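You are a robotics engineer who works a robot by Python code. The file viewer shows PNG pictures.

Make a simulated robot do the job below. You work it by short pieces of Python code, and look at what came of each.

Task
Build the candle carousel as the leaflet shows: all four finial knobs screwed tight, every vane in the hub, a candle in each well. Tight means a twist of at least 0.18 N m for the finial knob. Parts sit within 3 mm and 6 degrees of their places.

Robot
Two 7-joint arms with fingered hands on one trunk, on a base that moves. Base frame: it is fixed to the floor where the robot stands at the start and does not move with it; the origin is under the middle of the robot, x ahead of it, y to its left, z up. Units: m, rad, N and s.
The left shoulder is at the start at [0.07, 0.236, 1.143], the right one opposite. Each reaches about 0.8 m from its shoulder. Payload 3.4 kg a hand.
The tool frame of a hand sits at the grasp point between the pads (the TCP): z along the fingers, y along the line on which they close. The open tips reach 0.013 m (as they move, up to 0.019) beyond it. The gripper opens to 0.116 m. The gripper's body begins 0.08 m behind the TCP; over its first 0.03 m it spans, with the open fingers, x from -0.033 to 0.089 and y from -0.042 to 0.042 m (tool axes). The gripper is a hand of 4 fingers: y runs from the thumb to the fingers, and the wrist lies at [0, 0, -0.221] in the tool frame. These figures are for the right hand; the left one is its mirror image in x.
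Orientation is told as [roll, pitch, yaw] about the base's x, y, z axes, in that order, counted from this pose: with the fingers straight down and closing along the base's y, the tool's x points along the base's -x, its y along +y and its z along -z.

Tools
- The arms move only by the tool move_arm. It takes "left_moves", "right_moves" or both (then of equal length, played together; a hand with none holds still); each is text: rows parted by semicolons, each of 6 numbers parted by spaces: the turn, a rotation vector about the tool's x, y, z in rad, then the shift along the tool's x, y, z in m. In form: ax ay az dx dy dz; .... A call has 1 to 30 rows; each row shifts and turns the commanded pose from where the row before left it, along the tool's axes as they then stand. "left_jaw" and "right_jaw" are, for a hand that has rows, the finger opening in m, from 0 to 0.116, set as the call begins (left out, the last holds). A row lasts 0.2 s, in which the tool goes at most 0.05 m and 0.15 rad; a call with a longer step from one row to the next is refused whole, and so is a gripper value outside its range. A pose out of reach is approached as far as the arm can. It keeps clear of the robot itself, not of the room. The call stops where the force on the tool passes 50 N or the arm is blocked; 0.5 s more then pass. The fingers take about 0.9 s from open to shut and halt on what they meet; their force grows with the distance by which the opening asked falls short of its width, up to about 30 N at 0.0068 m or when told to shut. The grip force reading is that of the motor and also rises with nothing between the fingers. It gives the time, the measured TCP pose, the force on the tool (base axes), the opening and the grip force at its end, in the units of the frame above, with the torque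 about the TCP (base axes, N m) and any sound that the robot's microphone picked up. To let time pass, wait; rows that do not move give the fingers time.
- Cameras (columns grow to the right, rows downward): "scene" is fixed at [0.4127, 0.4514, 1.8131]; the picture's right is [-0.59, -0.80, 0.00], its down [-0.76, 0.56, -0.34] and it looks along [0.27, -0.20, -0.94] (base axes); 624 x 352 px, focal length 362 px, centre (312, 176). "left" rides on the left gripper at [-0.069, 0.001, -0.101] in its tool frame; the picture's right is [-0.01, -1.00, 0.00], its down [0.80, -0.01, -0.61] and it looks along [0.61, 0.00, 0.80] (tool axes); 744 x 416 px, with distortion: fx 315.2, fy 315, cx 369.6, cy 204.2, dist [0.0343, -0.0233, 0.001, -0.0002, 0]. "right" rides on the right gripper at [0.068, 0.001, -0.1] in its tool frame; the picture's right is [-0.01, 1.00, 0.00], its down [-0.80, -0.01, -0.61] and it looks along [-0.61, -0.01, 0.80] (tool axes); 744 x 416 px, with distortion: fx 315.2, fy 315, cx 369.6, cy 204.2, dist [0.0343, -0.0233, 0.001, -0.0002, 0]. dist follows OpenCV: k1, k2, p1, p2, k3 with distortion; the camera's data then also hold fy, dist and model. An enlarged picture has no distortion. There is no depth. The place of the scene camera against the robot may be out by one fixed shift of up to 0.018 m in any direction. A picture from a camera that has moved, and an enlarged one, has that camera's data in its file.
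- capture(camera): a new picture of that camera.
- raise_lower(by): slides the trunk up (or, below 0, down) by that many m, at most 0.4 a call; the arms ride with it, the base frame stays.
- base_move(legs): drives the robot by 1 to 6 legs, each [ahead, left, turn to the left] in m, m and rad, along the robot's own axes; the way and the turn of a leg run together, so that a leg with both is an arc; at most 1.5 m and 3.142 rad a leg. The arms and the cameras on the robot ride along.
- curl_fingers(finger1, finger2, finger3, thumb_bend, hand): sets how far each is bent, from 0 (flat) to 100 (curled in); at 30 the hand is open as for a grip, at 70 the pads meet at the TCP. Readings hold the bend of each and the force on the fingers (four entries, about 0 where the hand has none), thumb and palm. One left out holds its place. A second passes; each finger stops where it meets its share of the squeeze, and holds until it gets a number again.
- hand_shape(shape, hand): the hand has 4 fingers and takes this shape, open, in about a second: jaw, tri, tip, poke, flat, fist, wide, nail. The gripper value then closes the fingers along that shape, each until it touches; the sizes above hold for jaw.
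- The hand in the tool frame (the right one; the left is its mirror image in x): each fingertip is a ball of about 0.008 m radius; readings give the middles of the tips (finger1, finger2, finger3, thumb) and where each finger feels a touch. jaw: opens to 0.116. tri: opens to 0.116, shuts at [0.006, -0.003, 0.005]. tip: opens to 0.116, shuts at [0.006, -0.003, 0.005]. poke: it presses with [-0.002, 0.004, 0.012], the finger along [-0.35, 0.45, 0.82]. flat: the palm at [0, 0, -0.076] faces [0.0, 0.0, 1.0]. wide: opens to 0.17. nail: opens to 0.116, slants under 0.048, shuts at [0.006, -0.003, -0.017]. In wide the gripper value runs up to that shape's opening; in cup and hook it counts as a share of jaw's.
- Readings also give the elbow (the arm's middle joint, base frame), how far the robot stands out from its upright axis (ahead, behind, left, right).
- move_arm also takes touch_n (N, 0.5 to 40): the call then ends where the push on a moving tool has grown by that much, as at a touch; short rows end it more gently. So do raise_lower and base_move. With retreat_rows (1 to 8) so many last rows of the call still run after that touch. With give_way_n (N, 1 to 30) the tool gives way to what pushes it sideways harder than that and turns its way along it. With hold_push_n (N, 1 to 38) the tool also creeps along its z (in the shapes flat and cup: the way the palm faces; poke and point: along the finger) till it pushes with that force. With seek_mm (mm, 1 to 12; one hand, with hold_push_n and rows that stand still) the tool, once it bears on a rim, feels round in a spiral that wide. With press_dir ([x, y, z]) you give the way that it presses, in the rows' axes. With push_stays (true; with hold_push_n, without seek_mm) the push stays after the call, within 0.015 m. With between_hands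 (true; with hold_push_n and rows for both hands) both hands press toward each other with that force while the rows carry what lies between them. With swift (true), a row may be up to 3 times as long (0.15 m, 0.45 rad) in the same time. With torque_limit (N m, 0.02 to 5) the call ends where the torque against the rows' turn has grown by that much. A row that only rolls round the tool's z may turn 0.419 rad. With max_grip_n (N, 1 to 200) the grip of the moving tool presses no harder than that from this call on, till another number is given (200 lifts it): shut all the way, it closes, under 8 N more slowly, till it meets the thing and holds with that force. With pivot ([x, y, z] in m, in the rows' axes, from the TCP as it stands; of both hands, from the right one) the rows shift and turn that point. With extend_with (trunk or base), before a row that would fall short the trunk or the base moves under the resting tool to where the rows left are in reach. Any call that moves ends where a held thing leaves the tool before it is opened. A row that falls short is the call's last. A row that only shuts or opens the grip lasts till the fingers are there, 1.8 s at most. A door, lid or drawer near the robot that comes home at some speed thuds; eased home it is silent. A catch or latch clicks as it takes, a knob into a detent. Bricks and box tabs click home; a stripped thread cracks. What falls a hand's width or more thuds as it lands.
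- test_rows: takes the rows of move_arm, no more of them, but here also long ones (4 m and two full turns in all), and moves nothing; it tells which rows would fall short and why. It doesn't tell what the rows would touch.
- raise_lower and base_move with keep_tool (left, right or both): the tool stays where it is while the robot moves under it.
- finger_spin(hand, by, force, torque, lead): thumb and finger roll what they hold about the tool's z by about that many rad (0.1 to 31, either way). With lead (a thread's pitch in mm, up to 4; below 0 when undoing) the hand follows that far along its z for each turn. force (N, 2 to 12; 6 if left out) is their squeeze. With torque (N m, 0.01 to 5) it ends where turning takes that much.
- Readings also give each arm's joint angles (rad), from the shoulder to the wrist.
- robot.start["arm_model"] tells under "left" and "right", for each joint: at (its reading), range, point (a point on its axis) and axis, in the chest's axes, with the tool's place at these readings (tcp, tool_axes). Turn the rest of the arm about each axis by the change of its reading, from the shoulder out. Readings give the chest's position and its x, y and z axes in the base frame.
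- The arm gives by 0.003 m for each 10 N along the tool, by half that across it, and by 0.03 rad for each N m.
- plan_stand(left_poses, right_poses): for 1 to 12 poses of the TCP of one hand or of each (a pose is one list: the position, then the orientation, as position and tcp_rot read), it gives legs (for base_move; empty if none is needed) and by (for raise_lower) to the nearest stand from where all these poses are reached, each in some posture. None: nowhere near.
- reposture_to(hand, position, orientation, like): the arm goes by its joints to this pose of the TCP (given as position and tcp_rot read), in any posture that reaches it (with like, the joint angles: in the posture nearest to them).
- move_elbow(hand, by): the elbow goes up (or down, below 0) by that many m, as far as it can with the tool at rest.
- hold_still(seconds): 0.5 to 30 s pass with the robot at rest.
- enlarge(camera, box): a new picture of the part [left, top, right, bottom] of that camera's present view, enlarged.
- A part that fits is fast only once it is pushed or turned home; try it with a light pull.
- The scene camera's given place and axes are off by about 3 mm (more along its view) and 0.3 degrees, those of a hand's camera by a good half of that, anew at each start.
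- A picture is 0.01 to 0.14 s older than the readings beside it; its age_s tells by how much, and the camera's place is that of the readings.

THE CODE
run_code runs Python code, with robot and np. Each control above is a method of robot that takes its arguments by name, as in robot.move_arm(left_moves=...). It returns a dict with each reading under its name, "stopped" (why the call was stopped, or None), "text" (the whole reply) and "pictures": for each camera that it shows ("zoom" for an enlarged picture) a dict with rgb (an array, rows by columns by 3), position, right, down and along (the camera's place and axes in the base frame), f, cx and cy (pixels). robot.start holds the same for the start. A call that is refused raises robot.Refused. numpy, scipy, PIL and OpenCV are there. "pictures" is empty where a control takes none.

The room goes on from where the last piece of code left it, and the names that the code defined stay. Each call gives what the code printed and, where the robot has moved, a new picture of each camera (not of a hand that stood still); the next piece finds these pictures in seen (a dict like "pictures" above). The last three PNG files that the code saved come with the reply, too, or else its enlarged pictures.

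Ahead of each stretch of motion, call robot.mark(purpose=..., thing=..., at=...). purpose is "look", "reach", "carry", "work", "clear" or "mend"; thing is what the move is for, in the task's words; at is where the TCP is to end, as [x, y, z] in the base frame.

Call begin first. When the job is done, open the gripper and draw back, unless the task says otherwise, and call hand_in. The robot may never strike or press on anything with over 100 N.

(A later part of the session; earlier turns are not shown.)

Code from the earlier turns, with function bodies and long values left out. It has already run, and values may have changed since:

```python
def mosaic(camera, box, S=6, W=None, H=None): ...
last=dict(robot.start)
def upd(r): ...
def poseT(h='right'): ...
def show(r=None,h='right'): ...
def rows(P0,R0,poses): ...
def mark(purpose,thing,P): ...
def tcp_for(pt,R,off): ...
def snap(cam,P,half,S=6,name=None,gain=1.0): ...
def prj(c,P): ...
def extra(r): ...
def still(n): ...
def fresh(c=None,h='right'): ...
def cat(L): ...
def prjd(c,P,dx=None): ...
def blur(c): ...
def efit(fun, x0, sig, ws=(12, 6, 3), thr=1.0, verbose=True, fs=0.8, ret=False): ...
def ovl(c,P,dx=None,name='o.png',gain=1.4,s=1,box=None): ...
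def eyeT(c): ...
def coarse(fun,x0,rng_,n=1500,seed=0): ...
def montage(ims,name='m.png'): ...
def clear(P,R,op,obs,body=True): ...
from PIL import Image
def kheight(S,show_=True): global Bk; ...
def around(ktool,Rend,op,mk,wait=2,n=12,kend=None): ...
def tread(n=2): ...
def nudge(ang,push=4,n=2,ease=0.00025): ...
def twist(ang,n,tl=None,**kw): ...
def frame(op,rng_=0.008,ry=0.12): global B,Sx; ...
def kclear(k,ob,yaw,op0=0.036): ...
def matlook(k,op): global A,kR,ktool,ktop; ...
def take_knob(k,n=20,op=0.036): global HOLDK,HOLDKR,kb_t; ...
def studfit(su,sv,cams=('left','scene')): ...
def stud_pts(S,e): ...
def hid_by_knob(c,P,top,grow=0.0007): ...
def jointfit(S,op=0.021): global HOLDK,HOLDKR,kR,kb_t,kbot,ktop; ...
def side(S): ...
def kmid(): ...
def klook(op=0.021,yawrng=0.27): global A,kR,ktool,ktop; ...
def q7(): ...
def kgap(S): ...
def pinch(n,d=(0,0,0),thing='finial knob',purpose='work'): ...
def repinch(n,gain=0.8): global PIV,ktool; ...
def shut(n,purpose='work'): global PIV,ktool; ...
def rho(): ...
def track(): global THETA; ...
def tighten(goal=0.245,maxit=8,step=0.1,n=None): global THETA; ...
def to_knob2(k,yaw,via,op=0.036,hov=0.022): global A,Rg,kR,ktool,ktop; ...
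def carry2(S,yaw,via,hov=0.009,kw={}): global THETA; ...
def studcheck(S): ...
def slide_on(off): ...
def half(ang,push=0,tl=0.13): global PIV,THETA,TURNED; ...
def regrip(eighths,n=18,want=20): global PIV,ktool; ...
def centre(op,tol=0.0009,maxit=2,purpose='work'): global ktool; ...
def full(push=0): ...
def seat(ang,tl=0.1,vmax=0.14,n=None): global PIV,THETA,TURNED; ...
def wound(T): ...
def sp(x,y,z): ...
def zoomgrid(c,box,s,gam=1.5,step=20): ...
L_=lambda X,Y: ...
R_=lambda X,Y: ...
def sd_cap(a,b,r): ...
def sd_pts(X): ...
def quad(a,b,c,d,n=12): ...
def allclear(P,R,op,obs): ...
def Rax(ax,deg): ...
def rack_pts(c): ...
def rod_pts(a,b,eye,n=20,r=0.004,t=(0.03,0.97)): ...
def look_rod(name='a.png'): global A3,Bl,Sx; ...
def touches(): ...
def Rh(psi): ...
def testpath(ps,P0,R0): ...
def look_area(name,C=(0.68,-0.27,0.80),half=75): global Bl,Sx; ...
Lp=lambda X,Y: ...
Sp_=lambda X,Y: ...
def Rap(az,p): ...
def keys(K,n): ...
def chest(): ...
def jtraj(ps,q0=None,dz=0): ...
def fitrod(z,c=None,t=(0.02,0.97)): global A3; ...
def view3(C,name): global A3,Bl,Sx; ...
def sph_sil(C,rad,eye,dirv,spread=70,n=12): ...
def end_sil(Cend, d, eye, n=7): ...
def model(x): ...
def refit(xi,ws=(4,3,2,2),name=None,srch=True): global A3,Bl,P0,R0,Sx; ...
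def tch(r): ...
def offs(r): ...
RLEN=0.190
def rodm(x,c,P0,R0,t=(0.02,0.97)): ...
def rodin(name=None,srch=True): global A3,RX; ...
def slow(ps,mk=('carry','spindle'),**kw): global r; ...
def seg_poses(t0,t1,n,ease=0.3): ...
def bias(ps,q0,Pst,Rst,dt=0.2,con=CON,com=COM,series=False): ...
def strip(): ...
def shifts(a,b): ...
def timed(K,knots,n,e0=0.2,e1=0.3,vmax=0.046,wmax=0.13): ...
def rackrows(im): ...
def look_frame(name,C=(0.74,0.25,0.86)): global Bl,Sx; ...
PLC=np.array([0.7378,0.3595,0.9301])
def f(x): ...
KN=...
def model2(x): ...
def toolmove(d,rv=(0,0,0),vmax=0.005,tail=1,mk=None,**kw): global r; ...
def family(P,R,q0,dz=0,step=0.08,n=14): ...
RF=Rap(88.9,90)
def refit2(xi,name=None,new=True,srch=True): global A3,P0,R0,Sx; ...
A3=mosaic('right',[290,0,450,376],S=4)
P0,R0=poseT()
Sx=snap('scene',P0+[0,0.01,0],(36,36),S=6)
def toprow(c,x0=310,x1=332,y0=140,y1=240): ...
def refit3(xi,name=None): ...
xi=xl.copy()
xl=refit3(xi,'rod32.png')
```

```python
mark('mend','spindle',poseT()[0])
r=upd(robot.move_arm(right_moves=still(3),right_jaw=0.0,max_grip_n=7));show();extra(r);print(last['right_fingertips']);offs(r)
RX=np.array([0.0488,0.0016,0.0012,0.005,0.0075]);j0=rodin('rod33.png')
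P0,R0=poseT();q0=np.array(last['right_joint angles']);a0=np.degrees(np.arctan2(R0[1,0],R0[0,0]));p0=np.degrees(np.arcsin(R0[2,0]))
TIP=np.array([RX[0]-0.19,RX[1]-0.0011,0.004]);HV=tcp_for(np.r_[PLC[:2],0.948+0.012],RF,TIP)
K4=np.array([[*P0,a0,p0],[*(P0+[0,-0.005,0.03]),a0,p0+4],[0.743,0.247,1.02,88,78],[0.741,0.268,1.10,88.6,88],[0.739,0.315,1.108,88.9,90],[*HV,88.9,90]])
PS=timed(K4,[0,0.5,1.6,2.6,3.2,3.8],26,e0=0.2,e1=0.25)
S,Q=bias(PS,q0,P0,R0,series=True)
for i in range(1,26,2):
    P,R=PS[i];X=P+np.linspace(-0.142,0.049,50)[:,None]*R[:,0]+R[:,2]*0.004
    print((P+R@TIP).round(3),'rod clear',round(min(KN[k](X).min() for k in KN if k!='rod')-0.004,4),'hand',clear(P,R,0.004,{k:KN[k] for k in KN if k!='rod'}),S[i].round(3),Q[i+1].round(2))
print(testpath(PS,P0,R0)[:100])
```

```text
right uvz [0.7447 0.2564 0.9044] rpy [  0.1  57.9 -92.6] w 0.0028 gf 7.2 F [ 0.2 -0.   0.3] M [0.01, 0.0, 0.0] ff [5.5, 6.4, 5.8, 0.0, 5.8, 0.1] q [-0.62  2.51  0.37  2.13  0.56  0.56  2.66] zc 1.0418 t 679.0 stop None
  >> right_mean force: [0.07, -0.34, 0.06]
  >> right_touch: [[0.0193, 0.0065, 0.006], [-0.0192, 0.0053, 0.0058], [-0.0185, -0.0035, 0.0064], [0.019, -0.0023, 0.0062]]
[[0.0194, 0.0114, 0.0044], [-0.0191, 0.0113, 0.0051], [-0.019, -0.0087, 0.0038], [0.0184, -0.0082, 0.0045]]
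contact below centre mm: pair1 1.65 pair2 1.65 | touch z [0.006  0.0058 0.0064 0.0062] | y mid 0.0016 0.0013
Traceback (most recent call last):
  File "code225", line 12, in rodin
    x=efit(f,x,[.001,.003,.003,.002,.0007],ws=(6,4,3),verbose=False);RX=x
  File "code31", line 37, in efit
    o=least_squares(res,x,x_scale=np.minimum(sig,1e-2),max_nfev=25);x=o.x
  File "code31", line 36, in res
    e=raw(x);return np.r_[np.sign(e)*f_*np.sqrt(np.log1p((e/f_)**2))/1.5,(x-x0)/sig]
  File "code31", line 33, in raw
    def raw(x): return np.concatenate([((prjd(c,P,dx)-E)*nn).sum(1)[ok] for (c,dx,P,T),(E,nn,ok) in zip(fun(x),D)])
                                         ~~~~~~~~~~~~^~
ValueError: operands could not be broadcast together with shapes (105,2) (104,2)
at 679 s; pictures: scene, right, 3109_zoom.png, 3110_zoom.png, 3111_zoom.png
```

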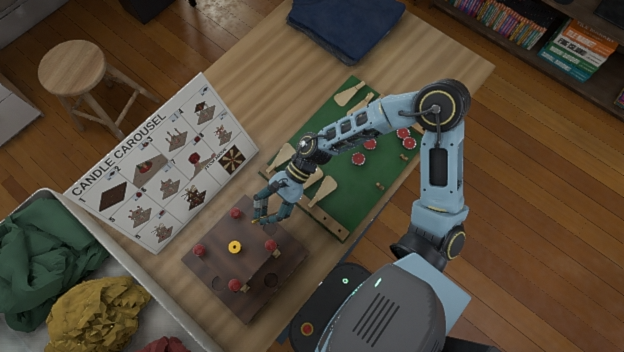

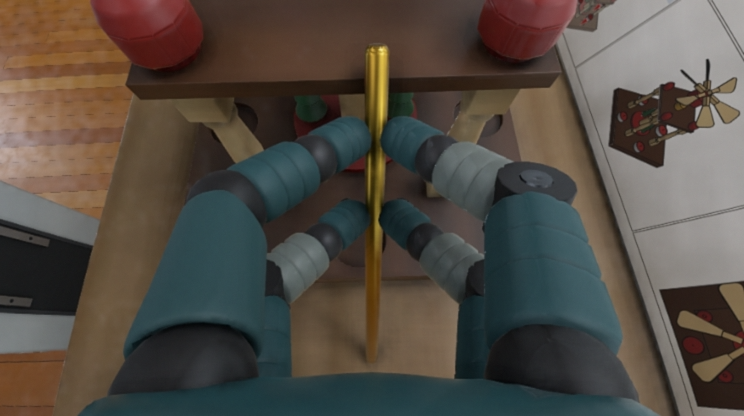

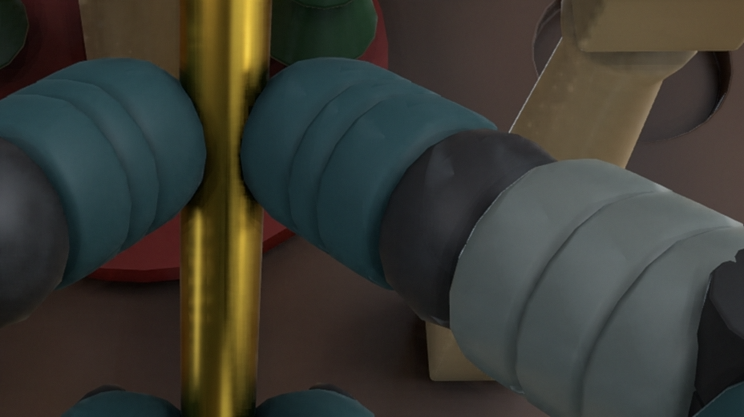

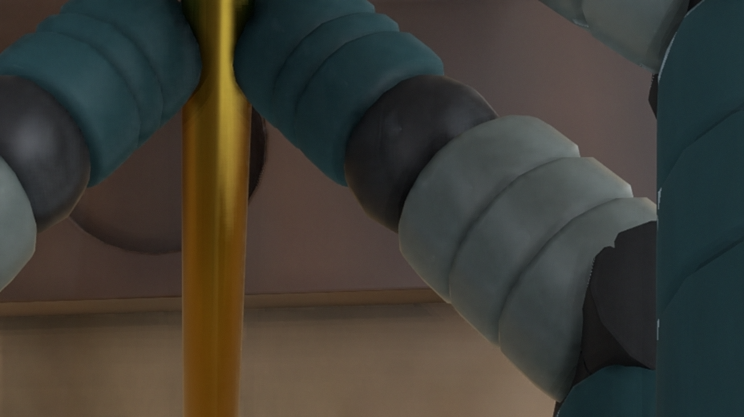

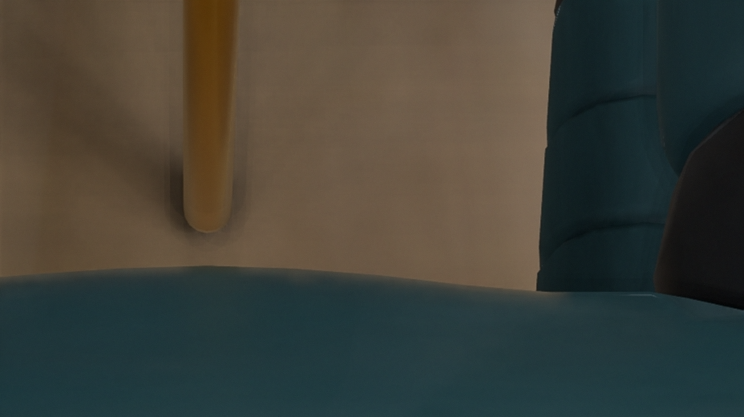

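```python
import time, inspect
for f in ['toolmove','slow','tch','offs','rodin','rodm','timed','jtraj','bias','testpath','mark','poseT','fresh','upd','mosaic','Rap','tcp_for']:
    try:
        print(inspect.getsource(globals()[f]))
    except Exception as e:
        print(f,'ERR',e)
```

```text
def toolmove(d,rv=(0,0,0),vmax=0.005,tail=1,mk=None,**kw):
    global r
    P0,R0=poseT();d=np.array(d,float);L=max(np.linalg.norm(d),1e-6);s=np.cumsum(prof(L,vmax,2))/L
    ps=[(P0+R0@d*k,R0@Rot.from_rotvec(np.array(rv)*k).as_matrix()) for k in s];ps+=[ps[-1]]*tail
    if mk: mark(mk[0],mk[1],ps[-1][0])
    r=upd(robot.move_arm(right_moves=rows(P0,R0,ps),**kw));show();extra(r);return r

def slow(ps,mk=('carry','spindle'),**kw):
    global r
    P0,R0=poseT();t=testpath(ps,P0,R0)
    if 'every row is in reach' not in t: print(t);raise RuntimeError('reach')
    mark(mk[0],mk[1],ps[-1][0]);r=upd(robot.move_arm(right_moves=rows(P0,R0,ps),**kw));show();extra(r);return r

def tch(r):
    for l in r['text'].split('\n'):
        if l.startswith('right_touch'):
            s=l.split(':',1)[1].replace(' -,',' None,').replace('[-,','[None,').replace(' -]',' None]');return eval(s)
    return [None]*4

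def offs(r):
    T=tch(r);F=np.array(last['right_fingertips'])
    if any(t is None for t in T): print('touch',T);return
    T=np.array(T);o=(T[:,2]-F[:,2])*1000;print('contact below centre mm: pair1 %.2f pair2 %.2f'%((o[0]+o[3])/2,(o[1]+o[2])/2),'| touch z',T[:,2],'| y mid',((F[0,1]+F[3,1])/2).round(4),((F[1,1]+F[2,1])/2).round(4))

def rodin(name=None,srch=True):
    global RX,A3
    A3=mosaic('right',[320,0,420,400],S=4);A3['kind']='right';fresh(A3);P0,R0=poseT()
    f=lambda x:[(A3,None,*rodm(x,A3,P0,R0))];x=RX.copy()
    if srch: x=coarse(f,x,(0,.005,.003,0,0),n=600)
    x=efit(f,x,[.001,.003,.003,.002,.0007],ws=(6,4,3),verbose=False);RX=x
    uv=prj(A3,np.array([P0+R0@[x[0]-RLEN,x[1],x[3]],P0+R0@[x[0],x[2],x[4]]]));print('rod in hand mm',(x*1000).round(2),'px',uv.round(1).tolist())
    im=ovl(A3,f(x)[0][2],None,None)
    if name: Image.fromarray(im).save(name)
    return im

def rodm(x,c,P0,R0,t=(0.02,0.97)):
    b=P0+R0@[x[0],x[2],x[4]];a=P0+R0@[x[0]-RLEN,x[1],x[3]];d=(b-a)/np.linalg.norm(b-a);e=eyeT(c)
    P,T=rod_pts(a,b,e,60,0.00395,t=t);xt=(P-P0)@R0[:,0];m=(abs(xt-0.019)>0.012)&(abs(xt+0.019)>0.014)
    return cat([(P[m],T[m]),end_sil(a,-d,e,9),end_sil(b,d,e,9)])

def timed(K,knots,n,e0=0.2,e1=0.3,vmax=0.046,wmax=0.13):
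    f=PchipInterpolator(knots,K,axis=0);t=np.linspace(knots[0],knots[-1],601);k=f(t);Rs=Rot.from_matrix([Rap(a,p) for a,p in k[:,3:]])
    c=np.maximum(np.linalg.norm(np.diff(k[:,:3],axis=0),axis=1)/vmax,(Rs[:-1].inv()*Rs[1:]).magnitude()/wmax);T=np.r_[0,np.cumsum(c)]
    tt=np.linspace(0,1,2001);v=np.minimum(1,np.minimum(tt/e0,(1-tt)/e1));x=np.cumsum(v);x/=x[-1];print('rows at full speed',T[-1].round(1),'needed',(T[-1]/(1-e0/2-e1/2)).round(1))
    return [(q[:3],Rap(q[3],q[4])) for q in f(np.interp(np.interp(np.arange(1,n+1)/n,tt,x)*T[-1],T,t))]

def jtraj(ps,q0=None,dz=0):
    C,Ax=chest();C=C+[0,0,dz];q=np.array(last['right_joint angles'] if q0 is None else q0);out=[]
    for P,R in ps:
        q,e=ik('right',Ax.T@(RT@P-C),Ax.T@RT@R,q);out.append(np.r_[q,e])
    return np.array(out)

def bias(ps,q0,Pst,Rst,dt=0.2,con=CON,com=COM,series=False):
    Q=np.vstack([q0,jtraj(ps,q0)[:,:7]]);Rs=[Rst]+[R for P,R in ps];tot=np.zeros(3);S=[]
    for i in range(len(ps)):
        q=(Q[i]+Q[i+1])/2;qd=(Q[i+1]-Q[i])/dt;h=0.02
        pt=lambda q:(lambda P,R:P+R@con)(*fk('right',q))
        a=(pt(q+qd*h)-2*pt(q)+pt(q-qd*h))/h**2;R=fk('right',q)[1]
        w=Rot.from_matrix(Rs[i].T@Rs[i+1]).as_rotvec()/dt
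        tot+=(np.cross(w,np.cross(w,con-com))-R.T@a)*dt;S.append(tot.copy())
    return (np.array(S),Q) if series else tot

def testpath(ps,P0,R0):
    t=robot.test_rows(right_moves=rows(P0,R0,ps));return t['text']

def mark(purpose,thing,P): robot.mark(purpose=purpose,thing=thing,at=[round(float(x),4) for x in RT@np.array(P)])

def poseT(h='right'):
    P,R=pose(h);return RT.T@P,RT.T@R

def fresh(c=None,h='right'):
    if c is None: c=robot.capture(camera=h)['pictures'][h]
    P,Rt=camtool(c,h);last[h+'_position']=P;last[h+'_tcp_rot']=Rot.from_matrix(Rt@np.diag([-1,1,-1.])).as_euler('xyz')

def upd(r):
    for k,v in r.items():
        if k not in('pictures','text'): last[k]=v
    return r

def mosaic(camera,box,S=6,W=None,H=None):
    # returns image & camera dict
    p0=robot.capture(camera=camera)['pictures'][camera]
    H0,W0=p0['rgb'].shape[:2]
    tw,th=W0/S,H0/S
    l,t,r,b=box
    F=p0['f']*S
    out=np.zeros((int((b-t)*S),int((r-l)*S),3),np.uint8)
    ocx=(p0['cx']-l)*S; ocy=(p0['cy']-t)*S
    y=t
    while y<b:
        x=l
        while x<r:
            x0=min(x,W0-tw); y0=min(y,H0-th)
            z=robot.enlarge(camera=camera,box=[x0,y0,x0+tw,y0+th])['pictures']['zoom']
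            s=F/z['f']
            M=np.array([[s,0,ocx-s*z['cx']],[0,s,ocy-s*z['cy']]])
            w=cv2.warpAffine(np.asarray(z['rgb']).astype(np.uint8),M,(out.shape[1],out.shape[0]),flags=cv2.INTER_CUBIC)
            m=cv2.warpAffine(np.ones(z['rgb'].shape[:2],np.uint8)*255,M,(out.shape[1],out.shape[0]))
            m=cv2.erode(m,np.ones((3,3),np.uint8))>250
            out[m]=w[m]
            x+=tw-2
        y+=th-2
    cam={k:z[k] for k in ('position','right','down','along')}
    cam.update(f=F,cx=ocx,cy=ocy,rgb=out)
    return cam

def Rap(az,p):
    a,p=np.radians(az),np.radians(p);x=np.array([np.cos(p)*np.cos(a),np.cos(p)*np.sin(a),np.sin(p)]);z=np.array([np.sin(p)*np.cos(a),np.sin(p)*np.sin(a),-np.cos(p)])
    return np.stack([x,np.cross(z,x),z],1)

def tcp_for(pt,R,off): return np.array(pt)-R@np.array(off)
at 679 s; pictures: none, as the robot has not moved
```

```python
print(r['text'])
offs(r)
def rodm2(x,c,P0,R0,mask=None,t=(0.02,0.97)):
    b=P0+R0@[x[0],x[2],x[4]];a=P0+R0@[x[0]-RLEN,x[1],x[3]];d=(b-a)/np.linalg.norm(b-a);e=eyeT(c)
    P,T=rod_pts(a,b,e,60,0.00395,t=t);xt=(P-P0)@R0[:,0]
    if mask is None: return (abs(xt-0.019)>0.012)&(abs(xt+0.019)>0.014)
    return cat([(P[mask],T[mask]),end_sil(a,-d,e,9),end_sil(b,d,e,9)])
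def rodin(name=None,srch=True):
    global RX,A3
    A3=mosaic('right',[320,0,420,400],S=4);A3['kind']='right';fresh(A3);P0,R0=poseT()
    mk=rodm2(RX,A3,P0,R0)
    f=lambda x:[(A3,None,*rodm2(x,A3,P0,R0,mk))];x=RX.copy()
    if srch: x=coarse(f,x,(0,.005,.003,0,0),n=600)
    x=efit(f,x,[.001,.003,.003,.002,.0007],ws=(6,4,3),verbose=False);RX=x
    uv=prj(A3,np.array([P0+R0@[x[0]-RLEN,x[1],x[3]],P0+R0@[x[0],x[2],x[4]]]));print('rod in hand mm',(x*1000).round(2),'px',uv.round(1).tolist())
    im=ovl(A3,f(x)[0][2],None,None)
    if name: Image.fromarray(im).save(name)
    return im
print(RX)
im=rodin('a.png')
snap()
```

```text
clock: 679.0
left_position: [0.4614, 0.7454, 0.9934]
left_tcp_rot: [0.004, 0.291, 2.26]
left_wrist_force: [0.2, 0.1, -0.2]
left_mean force: [0.0, 0.16, -0.04]
left_moment: [0.0, 0.0, -0.01]
left_grip_width: 0.116
left_grasp_force: 0.1
left_shape: jaw
left_bend: [30.0, 30.0, 30.0, 30.0]
left_finger forces: [0.0, 0.1, 0.0, 0.1, 0.1, 0.1]
left_fingertips: [[-0.0187, 0.067, 0.0051], [0.0188, 0.0665, 0.005], [0.0183, -0.0656, 0.0046], [-0.0184, -0.0657, 0.0048]]
left_joint angles: [1.456, 1.876, -0.82, 2.32, -0.927, 1.744, 1.077]
left_elbow: [0.1551, 0.8579, 1.0685]
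right_position: [0.6672, 0.4185, 0.9044]
right_tcp_rot: [0.002, 1.011, -1.387]
right_wrist_force: [0.2, 0.0, 0.3]
right_mean force: [0.07, -0.34, 0.06]
right_moment: [0.01, 0.0, 0.0]
right_grip_width: 0.0028
right_grasp_force: 7.2
right_shape: tip
right_bend: [68.0, 68.0, 70.0, 70.0]
right_finger forces: [5.5, 6.4, 5.8, 0.0, 5.8, 0.1]
right_fingertips: [[0.0194, 0.0114, 0.0044], [-0.0191, 0.0113, 0.0051], [-0.019, -0.0087, 0.0038], [0.0184, -0.0082, 0.0045]]
right_touch: [[0.0193, 0.0065, 0.006], [-0.0192, 0.0053, 0.0058], [-0.0185, -0.0035, 0.0064], [0.019, -0.0023, 0.0062]]
right_joint angles: [-0.618, 2.508, 0.37, 2.129, 0.565, 0.565, 2.656]
right_elbow: [0.5609, 0.0355, 1.2119]
right joints allow a turn about the tool's z of: [0.349, -6.283]
trunk travel left (down, up): [-0.549, 0.391]
robot x, y, heading: [0.2584, 0.3684, 0.228]
stands out: [0.462, 0.263, 0.574, 0.463]
chest position: [0.2595, 0.3691, 1.0418]
chest axes: [[0.9748, 0.223, -0.0016], [-0.223, 0.9748, -0.0006], [0.0014, 0.0009, 1.0]]
contact below centre mm: pair1 1.65 pair2 1.65 | touch z [0.006  0.0058 0.0064 0.0062] | y mid 0.0016 0.0013
[0.0488 0.0016 0.0012 0.005  0.0075]
rod in hand mm [48.88  0.56  3.06  5.29  7.35] px [[206.4, 1430.1], [228.6, 189.9]]
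Traceback (most recent call last):
  File "code258", line 21, in <module>
    snap()
    ~~~~^^
TypeError: snap() missing 3 required positional arguments: 'cam', 'P', and 'half'
at 679 s; pictures: a.png
```

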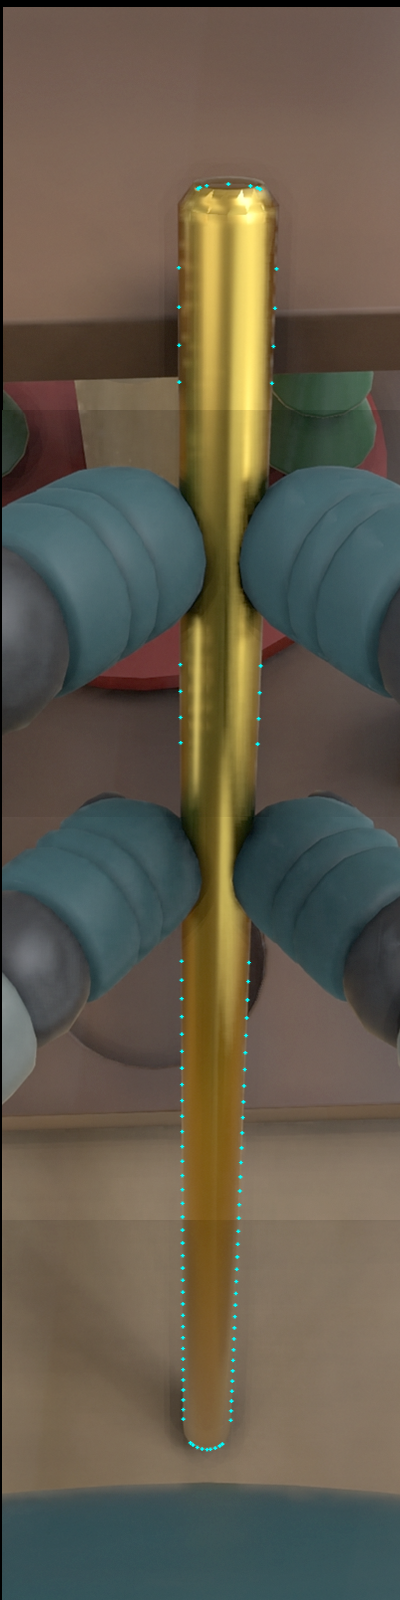

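```python
P0,R0=poseT()
obs={k:v for k,v in KN.items() if k!='rod'} if isinstance(KN,dict) else KN
print(type(KN))
try: print(allclear(P0+R0@[0,0,0.0025],R0,0.018,obs))
except Exception as e: print(e)
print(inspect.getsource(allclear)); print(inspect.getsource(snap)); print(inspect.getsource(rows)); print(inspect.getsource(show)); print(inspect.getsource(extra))
```

```text
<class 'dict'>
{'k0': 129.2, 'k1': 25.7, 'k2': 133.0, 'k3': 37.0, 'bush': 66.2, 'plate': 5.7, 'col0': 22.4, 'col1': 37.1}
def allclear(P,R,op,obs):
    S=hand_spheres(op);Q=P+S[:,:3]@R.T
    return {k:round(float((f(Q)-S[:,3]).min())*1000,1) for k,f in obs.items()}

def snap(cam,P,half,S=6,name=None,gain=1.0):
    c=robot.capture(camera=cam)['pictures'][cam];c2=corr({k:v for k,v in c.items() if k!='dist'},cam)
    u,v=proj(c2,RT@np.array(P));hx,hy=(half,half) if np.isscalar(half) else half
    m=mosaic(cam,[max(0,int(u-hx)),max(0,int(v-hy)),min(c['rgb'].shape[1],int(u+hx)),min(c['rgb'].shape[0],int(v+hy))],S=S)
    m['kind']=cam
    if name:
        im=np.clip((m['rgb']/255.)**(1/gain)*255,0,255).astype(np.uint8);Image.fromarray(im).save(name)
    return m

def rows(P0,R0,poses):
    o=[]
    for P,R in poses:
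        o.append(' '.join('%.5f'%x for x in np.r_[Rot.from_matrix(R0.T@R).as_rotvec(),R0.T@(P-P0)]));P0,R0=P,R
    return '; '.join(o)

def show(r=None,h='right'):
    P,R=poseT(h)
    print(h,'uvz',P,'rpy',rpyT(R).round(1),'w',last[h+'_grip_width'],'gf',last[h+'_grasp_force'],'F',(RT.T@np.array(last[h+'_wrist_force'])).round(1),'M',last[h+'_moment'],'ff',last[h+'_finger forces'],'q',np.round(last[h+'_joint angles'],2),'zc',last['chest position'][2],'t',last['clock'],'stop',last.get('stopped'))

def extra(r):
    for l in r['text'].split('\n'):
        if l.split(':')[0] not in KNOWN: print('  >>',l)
at 679 s; pictures: none, as the robot has not moved
```

```python
P0,R0=poseT()
ps=[(P0,R0)]*2+[(P0+R0@[0,0,k*0.0025],R0) for k in (0.4,0.8,1,1)]
mark('reach','spindle',ps[-1][0])
r=upd(robot.move_arm(right_moves=rows(P0,R0,ps),right_jaw=0.018));show();extra(r)
print(last['right_fingertips'])
im=rodin('a.png')
```

```text
right uvz [0.7445 0.2594 0.9018] rpy [  0.2  57.8 -92.7] w 0.0175 gf 0.0 F [-0.1 -0.4  0.6] M [0.02, 0.02, 0.01] ff [0.1, 0.1, 0.0, 0.0, 0.0, 0.1] q [-0.63  2.5   0.39  2.13  0.55  0.55  2.67] zc 1.0414 t 681.5 stop None
[[0.0192, 0.017, 0.0044], [-0.019, 0.0174, 0.0046], [-0.0196, -0.0179, 0.0054], [0.0197, -0.0168, 0.0052]]
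rod in hand mm [48.64  0.79  2.88  5.31  7.12] px [[207.7, 1430.7], [226.4, 193.9]]
at 681 s; pictures: scene, right, a.png
```

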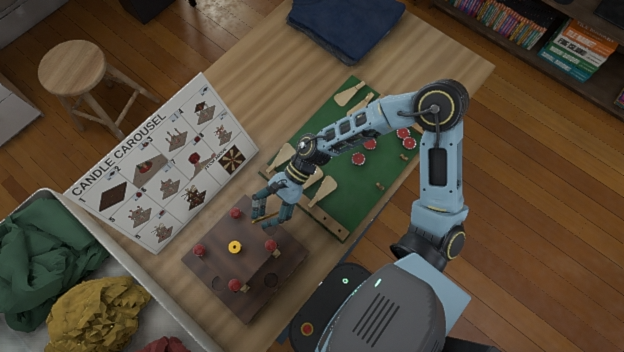

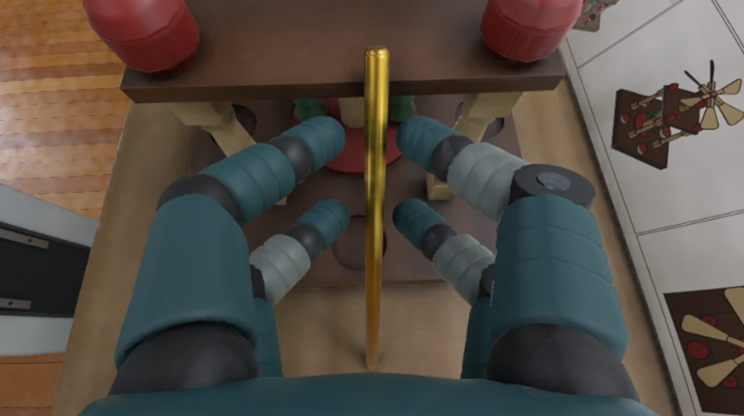

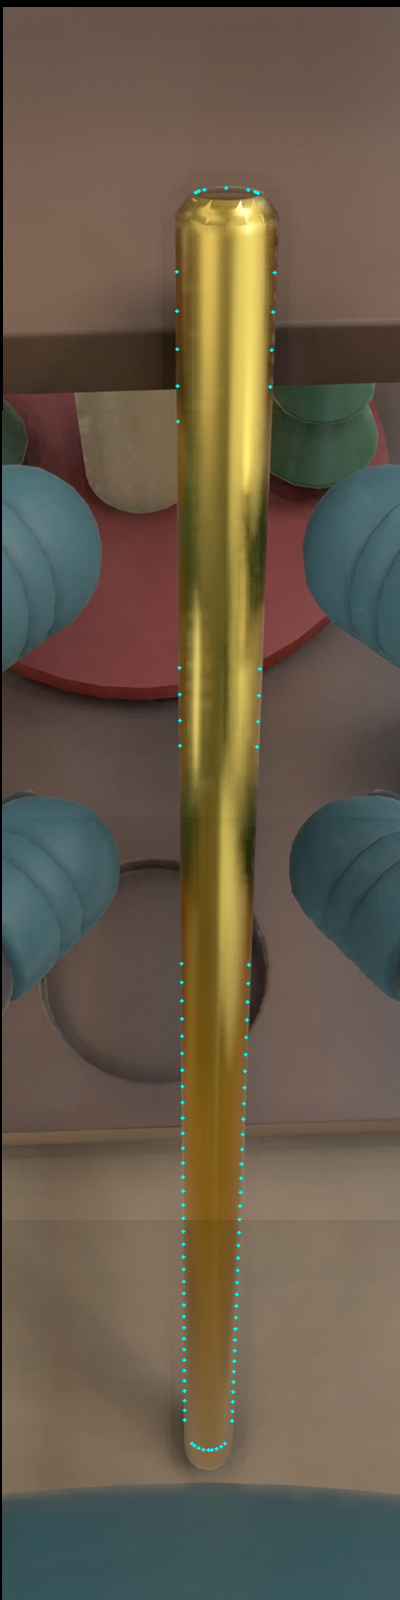

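```python
RX=RX+np.array([0.0003,0,0,-0.0035,-0.0035])
im=rodin('a.png',srch=False)
```

```text
rod in hand mm [48.95  0.8   2.94  1.97  3.57] px [[207.9, 1449.7], [227.8, 199.6]]
at 681 s; pictures: a.png
```

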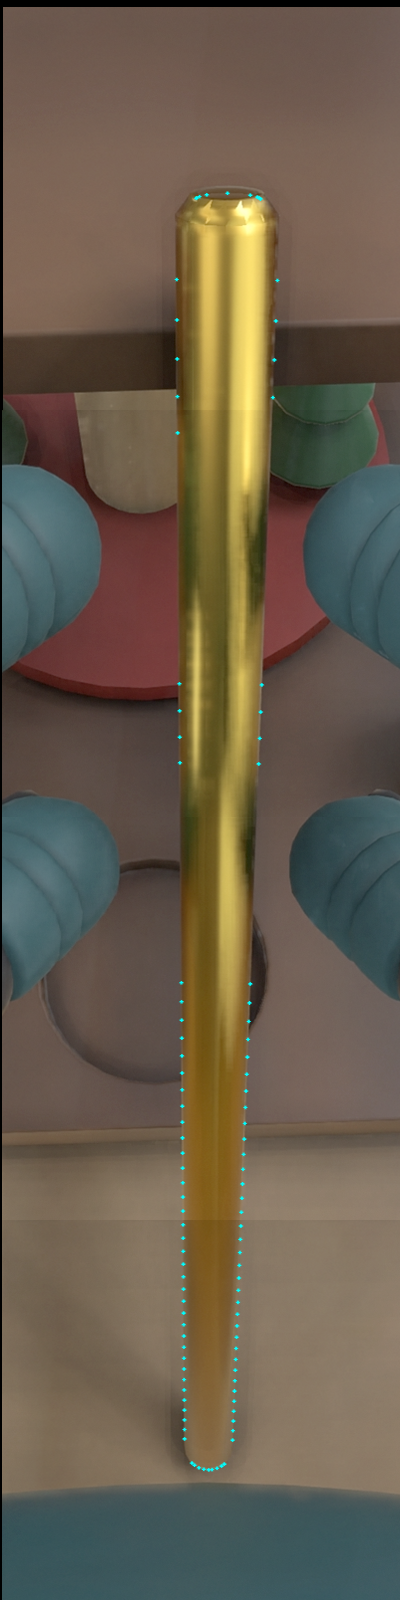

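```python
P0,R0=poseT();mark('reach','spindle',P0)
r=upd(robot.move_arm(right_moves='0 0 0 0 0 0',right_jaw=0,max_grip_n=7));show();extra(r);offs(r);print(last['right_fingertips'],tch(r))
im=rodin('a.png',srch=False)
```

```text
right uvz [0.7446 0.2594 0.9016] rpy [  0.1  57.9 -92.6] w 0.0029 gf 6.1 F [-0.1  0.7  0.7] M [-0.02, 0.0, 0.01] ff [6.6, 6.3, 6.0, 0.1, 6.7, 0.1] q [-0.64  2.5   0.39  2.13  0.55  0.55  2.67] zc 1.0413 t 682.7 stop None
  >> right_mean force: [-0.17, 0.02, -0.06]
  >> right_touch: [[0.019, 0.0055, 0.0042], [-0.0198, 0.0046, 0.0033], [-0.019, -0.0033, 0.0041], [0.0192, -0.0039, 0.0025]]
contact below centre mm: pair1 -0.70 pair2 -1.90 | touch z [0.0042 0.0033 0.0041 0.0025] | y mid 0.0004 0.0002
[[0.0191, 0.0099, 0.0034], [-0.0197, 0.0098, 0.0059], [-0.0187, -0.0094, 0.0053], [0.0186, -0.0092, 0.0047]] [[0.019, 0.0055, 0.0042], [-0.0198, 0.0046, 0.0033], [-0.019, -0.0033, 0.0041], [0.0192, -0.0039, 0.0025]]
rod in hand mm [49.21  0.36  3.01  1.31  3.87] px [[205.2, 1452.9], [228.7, 194.9]]
at 683 s; pictures: scene, right, a.png
```

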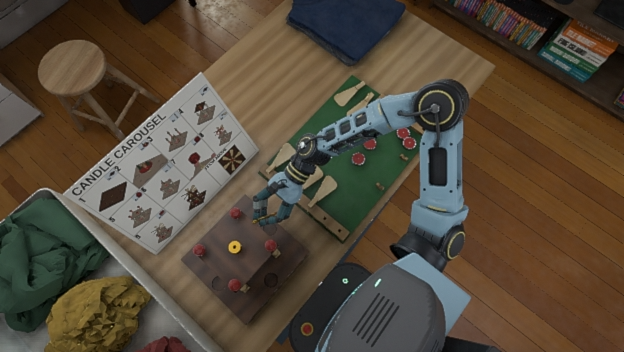

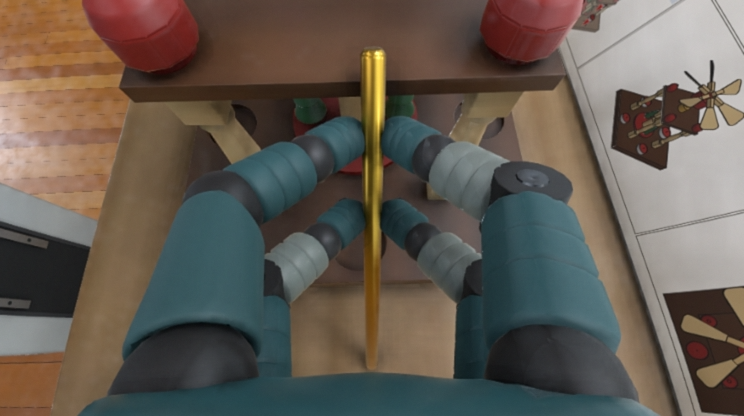

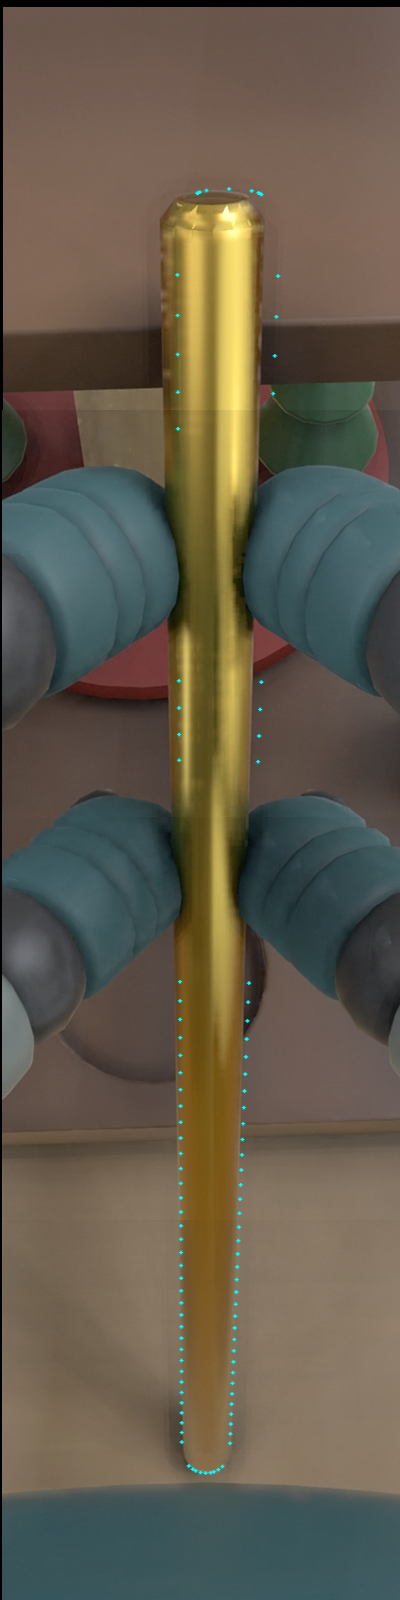

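```python
RX=np.array([0.049,0.0002,0.0016,0.0015,0.0033]);im=rodin('a.png',srch=False)
P0,R0=poseT();a0=np.degrees(np.arctan2(R0[1,2],R0[0,2]));p0=np.degrees(np.arccos(-R0[2,2]));print(P0,a0,p0)
TIP=np.array([RX[0]-RLEN,RX[1],RX[3]]);RF=Rap(88.9,90);HV=tcp_for([PLC[0],PLC[1],0.96],RF,TIP);print('HV',HV)
K4=np.array([[*P0,a0,p0],[*(P0+[0,-.005,.03]),a0,p0+4],[.743,.247,1.02,88,78],[.741,.268,1.10,88.6,88],[.739,.315,1.108,88.9,90],[*HV,88.9,90]])
ps=timed(K4,[0,.5,1.6,2.6,3.2,3.8],28)
q0=np.array(last['right_joint angles']);S,Q=bias(ps,q0,P0,R0,series=True)
obs={k:v for k,v in KN.items() if k!='rod'}
def rodclear(P,R):
    s=np.linspace(0,1,60)[:,None];a=P+R@[RX[0]-RLEN,RX[1],RX[3]];b=P+R@[RX[0],RX[2],RX[4]];X=a+(b-a)*s
    d={k:(f(X).min()-0.004)*1000 for k,f in obs.items()};k=min(d,key=d.get);return k,round(d[k],1),a.round(4)
for (P,R),s,q in zip(ps,S,Q[1:]):
    c=allclear(P,R,0.003,obs);k=min(c,key=c.get)
    print(P.round(3),np.degrees(np.arccos(-R[2,2])).round(0),k,c[k],rodclear(P,R),s.round(3),q.round(2))
print(testpath(ps,P0,R0))
```

```text
rod in hand mm [49.11  0.62  1.7   1.38  3.19] px [[206.9, 1452.8], [211.5, 198.5]]
[0.7441 0.2589 0.9015] 87.22323944618134 57.853216518871015
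HV [0.7371 0.3581 1.1009]
rows at full speed 6.7 needed 8.9
[0.744 0.259 0.903] 58.0 plate 4.3 ('plate', np.float64(1.3), array([0.7411, 0.1852, 0.7826])) [-0.  0. -0.] [-0.64  2.5   0.39  2.12  0.55  0.56  2.68]
[0.744 0.258 0.907] 58.0 plate 3.7 ('plate', np.float64(4.3), array([0.7412, 0.1854, 0.7859])) [-0.  0.  0.] [-0.63  2.5   0.39  2.12  0.55  0.57  2.68]
[0.744 0.257 0.913] 59.0 plate 5.1 ('plate', np.float64(9.0), array([0.7413, 0.1859, 0.7913])) [-0.     0.001  0.   ] [-0.62  2.49  0.38  2.12  0.55  0.58  2.69]
[0.744 0.255 0.922] 60.0 plate 9.3 ('plate', np.float64(15.5), array([0.7414, 0.187 , 0.7989])) [-0.     0.002  0.   ] [-0.6   2.47  0.38  2.12  0.55  0.6   2.69]
[0.744 0.254 0.934] 62.0 plate 16.9 ('plate', np.float64(23.0), array([0.7416, 0.1892, 0.8086])) [-0.     0.004  0.001] [-0.58  2.45  0.38  2.12  0.55  0.62  2.7 ]
[0.744 0.252 0.947] 64.0 plate 27.4 ('plate', np.float64(30.7), array([0.7418, 0.1927, 0.8195])) [-0.     0.005  0.002] [-0.56  2.42  0.37  2.12  0.55  0.65  2.7 ]
[0.744 0.251 0.96 ] 67.0 plate 30.3 ('plate', np.float64(36.9), array([0.742 , 0.1966, 0.8296])) [-0.     0.006  0.004] [-0.55  2.39  0.38  2.12  0.56  0.68  2.7 ]
[0.744 0.25  0.972] 69.0 plate 35.2 ('plate', np.float64(41.8), array([0.7422, 0.2009, 0.8395])) [-0.001  0.007  0.006] [-0.54  2.36  0.38  2.12  0.57  0.7   2.7 ]
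[0.744 0.249 0.984] 72.0 plate 41.7 ('plate', np.float64(45.5), array([0.7424, 0.2054, 0.8496])) [-0.001  0.008  0.008] [-0.53  2.33  0.39  2.12  0.58  0.72  2.69]
[0.743 0.248 0.996] 74.0 k1 47.7 ('plate', np.float64(48.2), array([0.7425, 0.2101, 0.8603])) [-0.001  0.009  0.011] [-0.53  2.3   0.39  2.11  0.59  0.74  2.69]
[0.743 0.247 1.009] 76.0 k1 52.2 ('plate', np.float64(49.8), array([0.7426, 0.2151, 0.8721])) [-0.001  0.009  0.013] [-0.52  2.28  0.4   2.11  0.6   0.76  2.7 ]
[0.743 0.247 1.024] 79.0 k1 60.0 ('plate', np.float64(50.3), array([0.7426, 0.2205, 0.8855])) [-0.001  0.011  0.016] [-0.51  2.26  0.42  2.11  0.62  0.78  2.7 ]
[0.743 0.248 1.038] 80.0 k1 69.7 ('plate', np.float64(48.9), array([0.7426, 0.2262, 0.8993])) [-0.002  0.013  0.018] [-0.5   2.25  0.43  2.11  0.64  0.79  2.71]
[0.742 0.25  1.053] 82.0 k1 80.5 ('plate', np.float64(45.9), array([0.7425, 0.2325, 0.9131])) [-0.002  0.015  0.019] [-0.49  2.24  0.45  2.1   0.66  0.8   2.72]
[0.742 0.253 1.067] 84.0 k1 92.1 ('plate', np.float64(41.3), array([0.7424, 0.2394, 0.927 ])) [-0.003  0.017  0.021] [-0.49  2.24  0.47  2.1   0.68  0.81  2.73]
[0.742 0.257 1.081] 85.0 k1 104.1 ('plate', np.float64(35.4), array([0.7422, 0.2474, 0.9407])) [-0.003  0.019  0.022] [-0.49  2.23  0.5   2.09  0.71  0.81  2.74]
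[0.741 0.263 1.095] 87.0 k1 115.8 ('plate', np.float64(32.7), array([0.7418, 0.2574, 0.9538])) [-0.004  0.021  0.023] [-0.49  2.24  0.53  2.09  0.74  0.8   2.74]
[0.741 0.275 1.103] 89.0 k1 121.6 ('plate', np.float64(30.1), array([0.7412, 0.2727, 0.9618])) [-0.003  0.023  0.024] [-0.52  2.25  0.59  2.09  0.79  0.78  2.72]
[0.74  0.289 1.106] 89.0 k1 121.4 ('plate', np.float64(30.7), array([0.7406, 0.2889, 0.9648])) [-0.001  0.027  0.023] [-0.56  2.28  0.64  2.09  0.84  0.76  2.68]
[0.739 0.303 1.107] 90.0 k1 119.3 ('plate', np.float64(32.5), array([0.7401, 0.3044, 0.9666])) [0.001 0.031 0.022] [-0.6   2.3   0.69  2.09  0.88  0.73  2.65]
[0.739 0.316 1.108] 90.0 k1 117.9 ('bush', np.float64(29.6), array([0.7396, 0.3178, 0.9671])) [0.002 0.034 0.021] [-0.63  2.33  0.73  2.09  0.92  0.7   2.62]
[0.738 0.328 1.107] 90.0 k1 116.5 ('bush', np.float64(20.7), array([0.7391, 0.329 , 0.9666])) [0.003 0.037 0.021] [-0.66  2.36  0.76  2.09  0.95  0.67  2.59]
[0.738 0.337 1.106] 90.0 k1 115.1 ('bush', np.float64(14.6), array([0.7387, 0.3385, 0.9654])) [0.004 0.039 0.02 ] [-0.68  2.38  0.79  2.08  0.98  0.65  2.57]
[0.738 0.345 1.105] 90.0 k1 113.7 ('bush', np.float64(11.8), array([0.7384, 0.3462, 0.9639])) [0.004 0.04  0.02 ] [-0.7   2.4   0.81  2.08  1.    0.64  2.55]
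[0.737 0.351 1.103] 90.0 k1 112.4 ('bush', np.float64(10.3), array([0.7381, 0.3521, 0.9624])) [0.005 0.041 0.02 ] [-0.72  2.41  0.83  2.08  1.02  0.63  2.53]
[0.737 0.355 1.102] 90.0 k3 111.3 ('bush', np.float64(9.0), array([0.7379, 0.3562, 0.9611])) [0.005 0.042 0.02 ] [-0.73  2.42  0.84  2.08  1.03  0.62  2.52]
[0.737 0.357 1.101] 90.0 k3 110.6 ('bush', np.float64(8.2), array([0.7378, 0.3587, 0.9603])) [0.005 0.042 0.02 ] [-0.74  2.42  0.85  2.07  1.04  0.61  2.51]
[0.737 0.358 1.101] 90.0 k3 110.4 ('bush', np.float64(7.9), array([0.7378, 0.3595, 0.96  ])) [0.005 0.042 0.02 ] [-0.74  2.43  0.85  2.07  1.04  0.61  2.51]
every row is in reach
right fingertips at the last pose, as now bent (base frame): [[0.646, 0.523, 1.121], [0.645, 0.524, 1.083], [0.627, 0.52, 1.083], [0.627, 0.519, 1.121]]
at 683 s; pictures: scene, a.png
```

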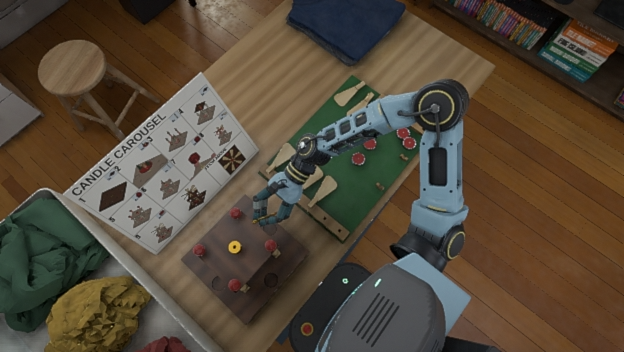

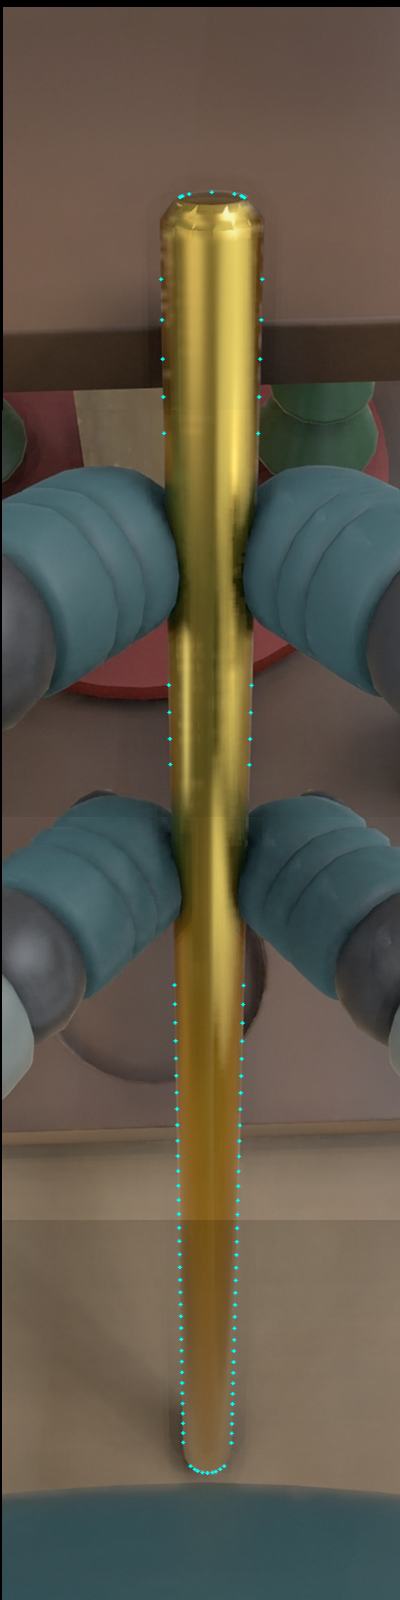

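```python
P0,R0=poseT()
K=np.array([[*P0,a0,p0],[*(P0+[0,-.0035,.015]),a0,p0+1.5],[*(P0+[0,-.005,.03]),a0,p0+4]])
ps=timed(K,[0,.5,1],7,e0=.4,e1=.4)
slow(ps);offs(r);im=rodin('a.png',srch=False)
```

```text
rows at full speed 0.7 needed 1.1
right uvz [0.7451 0.254  0.9331] rpy [  0.3  61.7 -92.6] w 0.0029 gf 7.1 F [ 0.3  0.1 -1.1] M [0.0, -0.02, 0.02] ff [6.7, 6.2, 6.1, 0.0, 6.5, 0.0] q [-0.56  2.45  0.37  2.13  0.55  0.62  2.69] zc 1.0413 t 684.6 stop None
  >> right_touch: [[0.0191, 0.0049, 0.0041], [-0.0195, 0.0043, 0.0036], [-0.0194, -0.0033, 0.004], [0.0192, -0.0029, 0.0026]]
contact below centre mm: pair1 -0.70 pair2 -1.80 | touch z [0.0041 0.0036 0.004  0.0026] | y mid 0.0004 0.0002
rod in hand mm [49.26  0.63  1.71  2.26  3.05] px [[206.9, 1447.1], [211.7, 196.7]]
at 685 s; pictures: scene, right, a.png
```

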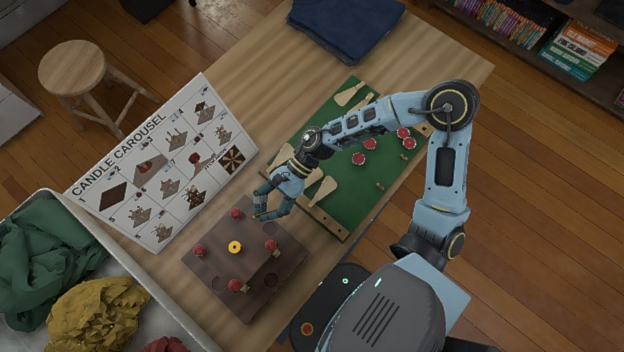

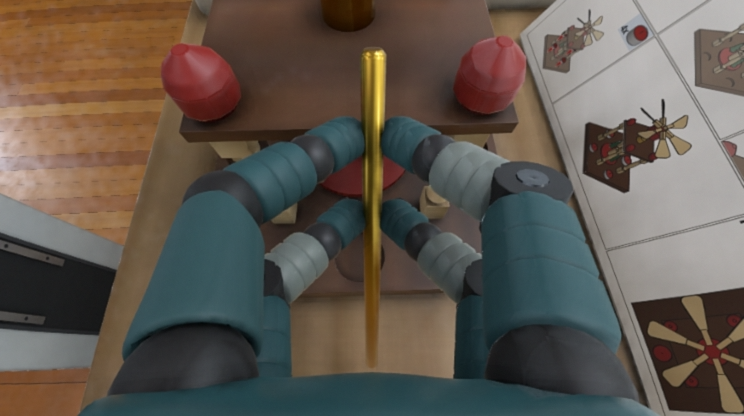

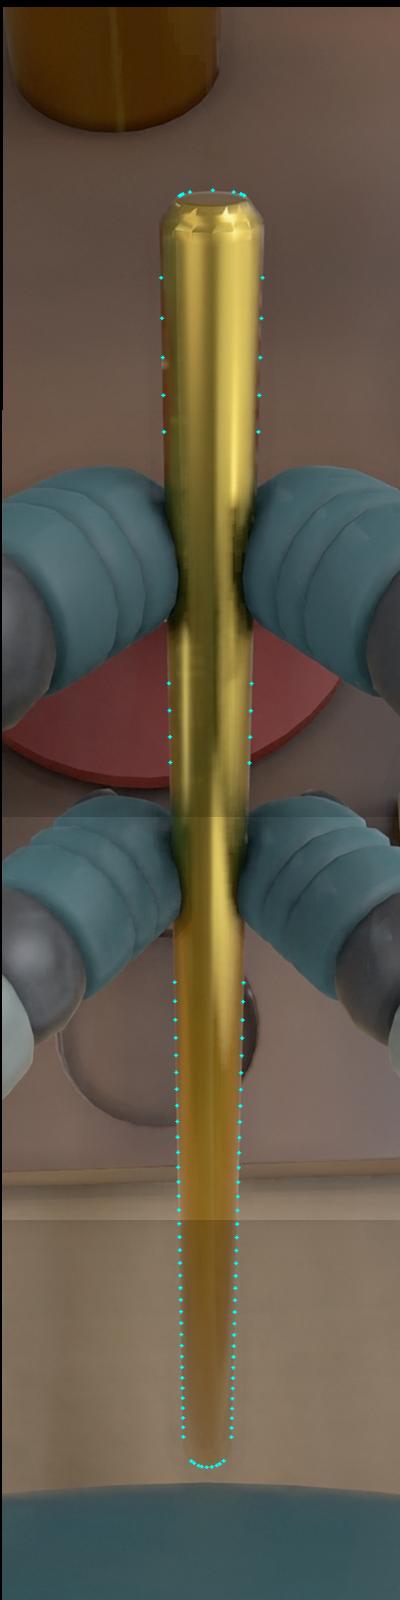

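```python
def zpairs(): return [round(float((RX[4]+(RX[3]-RX[4])*(RX[0]-s)/0.19)*1000),2) for s in(.019,-.019)]
print(zpairs())
P0,R0=poseT();a0=np.degrees(np.arctan2(R0[1,2],R0[0,2]));p0=np.degrees(np.arccos(-R0[2,2]))
K=np.array([[*P0,a0,p0],[.7435,.250,.985,87.7,72],[.743,.249,1.04,88,81]])
ps=timed(K,[0,.5,1],12,e0=.25,e1=.25)
slow(ps);offs(r);im=rodin('a.png',srch=False);print(zpairs())
```

```text
[2.93, 2.77]
rows at full speed 2.6 needed 3.5
right uvz [0.7437 0.2521 1.0415] rpy [ -0.6  81.2 -92.6] w 0.0029 gf 7.1 F [ 0.   0.6 -0.6] M [0.01, 0.02, -0.01] ff [6.6, 6.2, 6.1, 0.0, 6.5, 0.1] q [-0.49  2.25  0.43  2.12  0.66  0.79  2.7 ] zc 1.0413 t 687.4 stop None
  >> right_touch: [[0.019, 0.0055, 0.004], [-0.0191, 0.0031, 0.0023], [-0.0192, -0.0031, 0.0039], [0.0186, -0.0028, 0.0032]]
contact below centre mm: pair1 -0.45 pair2 -2.50 | touch z [0.004  0.0023 0.0039 0.0032] | y mid 0.0004 0.0002
rod in hand mm [49.21  0.59  1.69  1.67  2.9 ] px [[206.7, 1450.8], [211.4, 197.9]]
[2.7, 2.45]
at 687 s; pictures: scene, right, a.png
```

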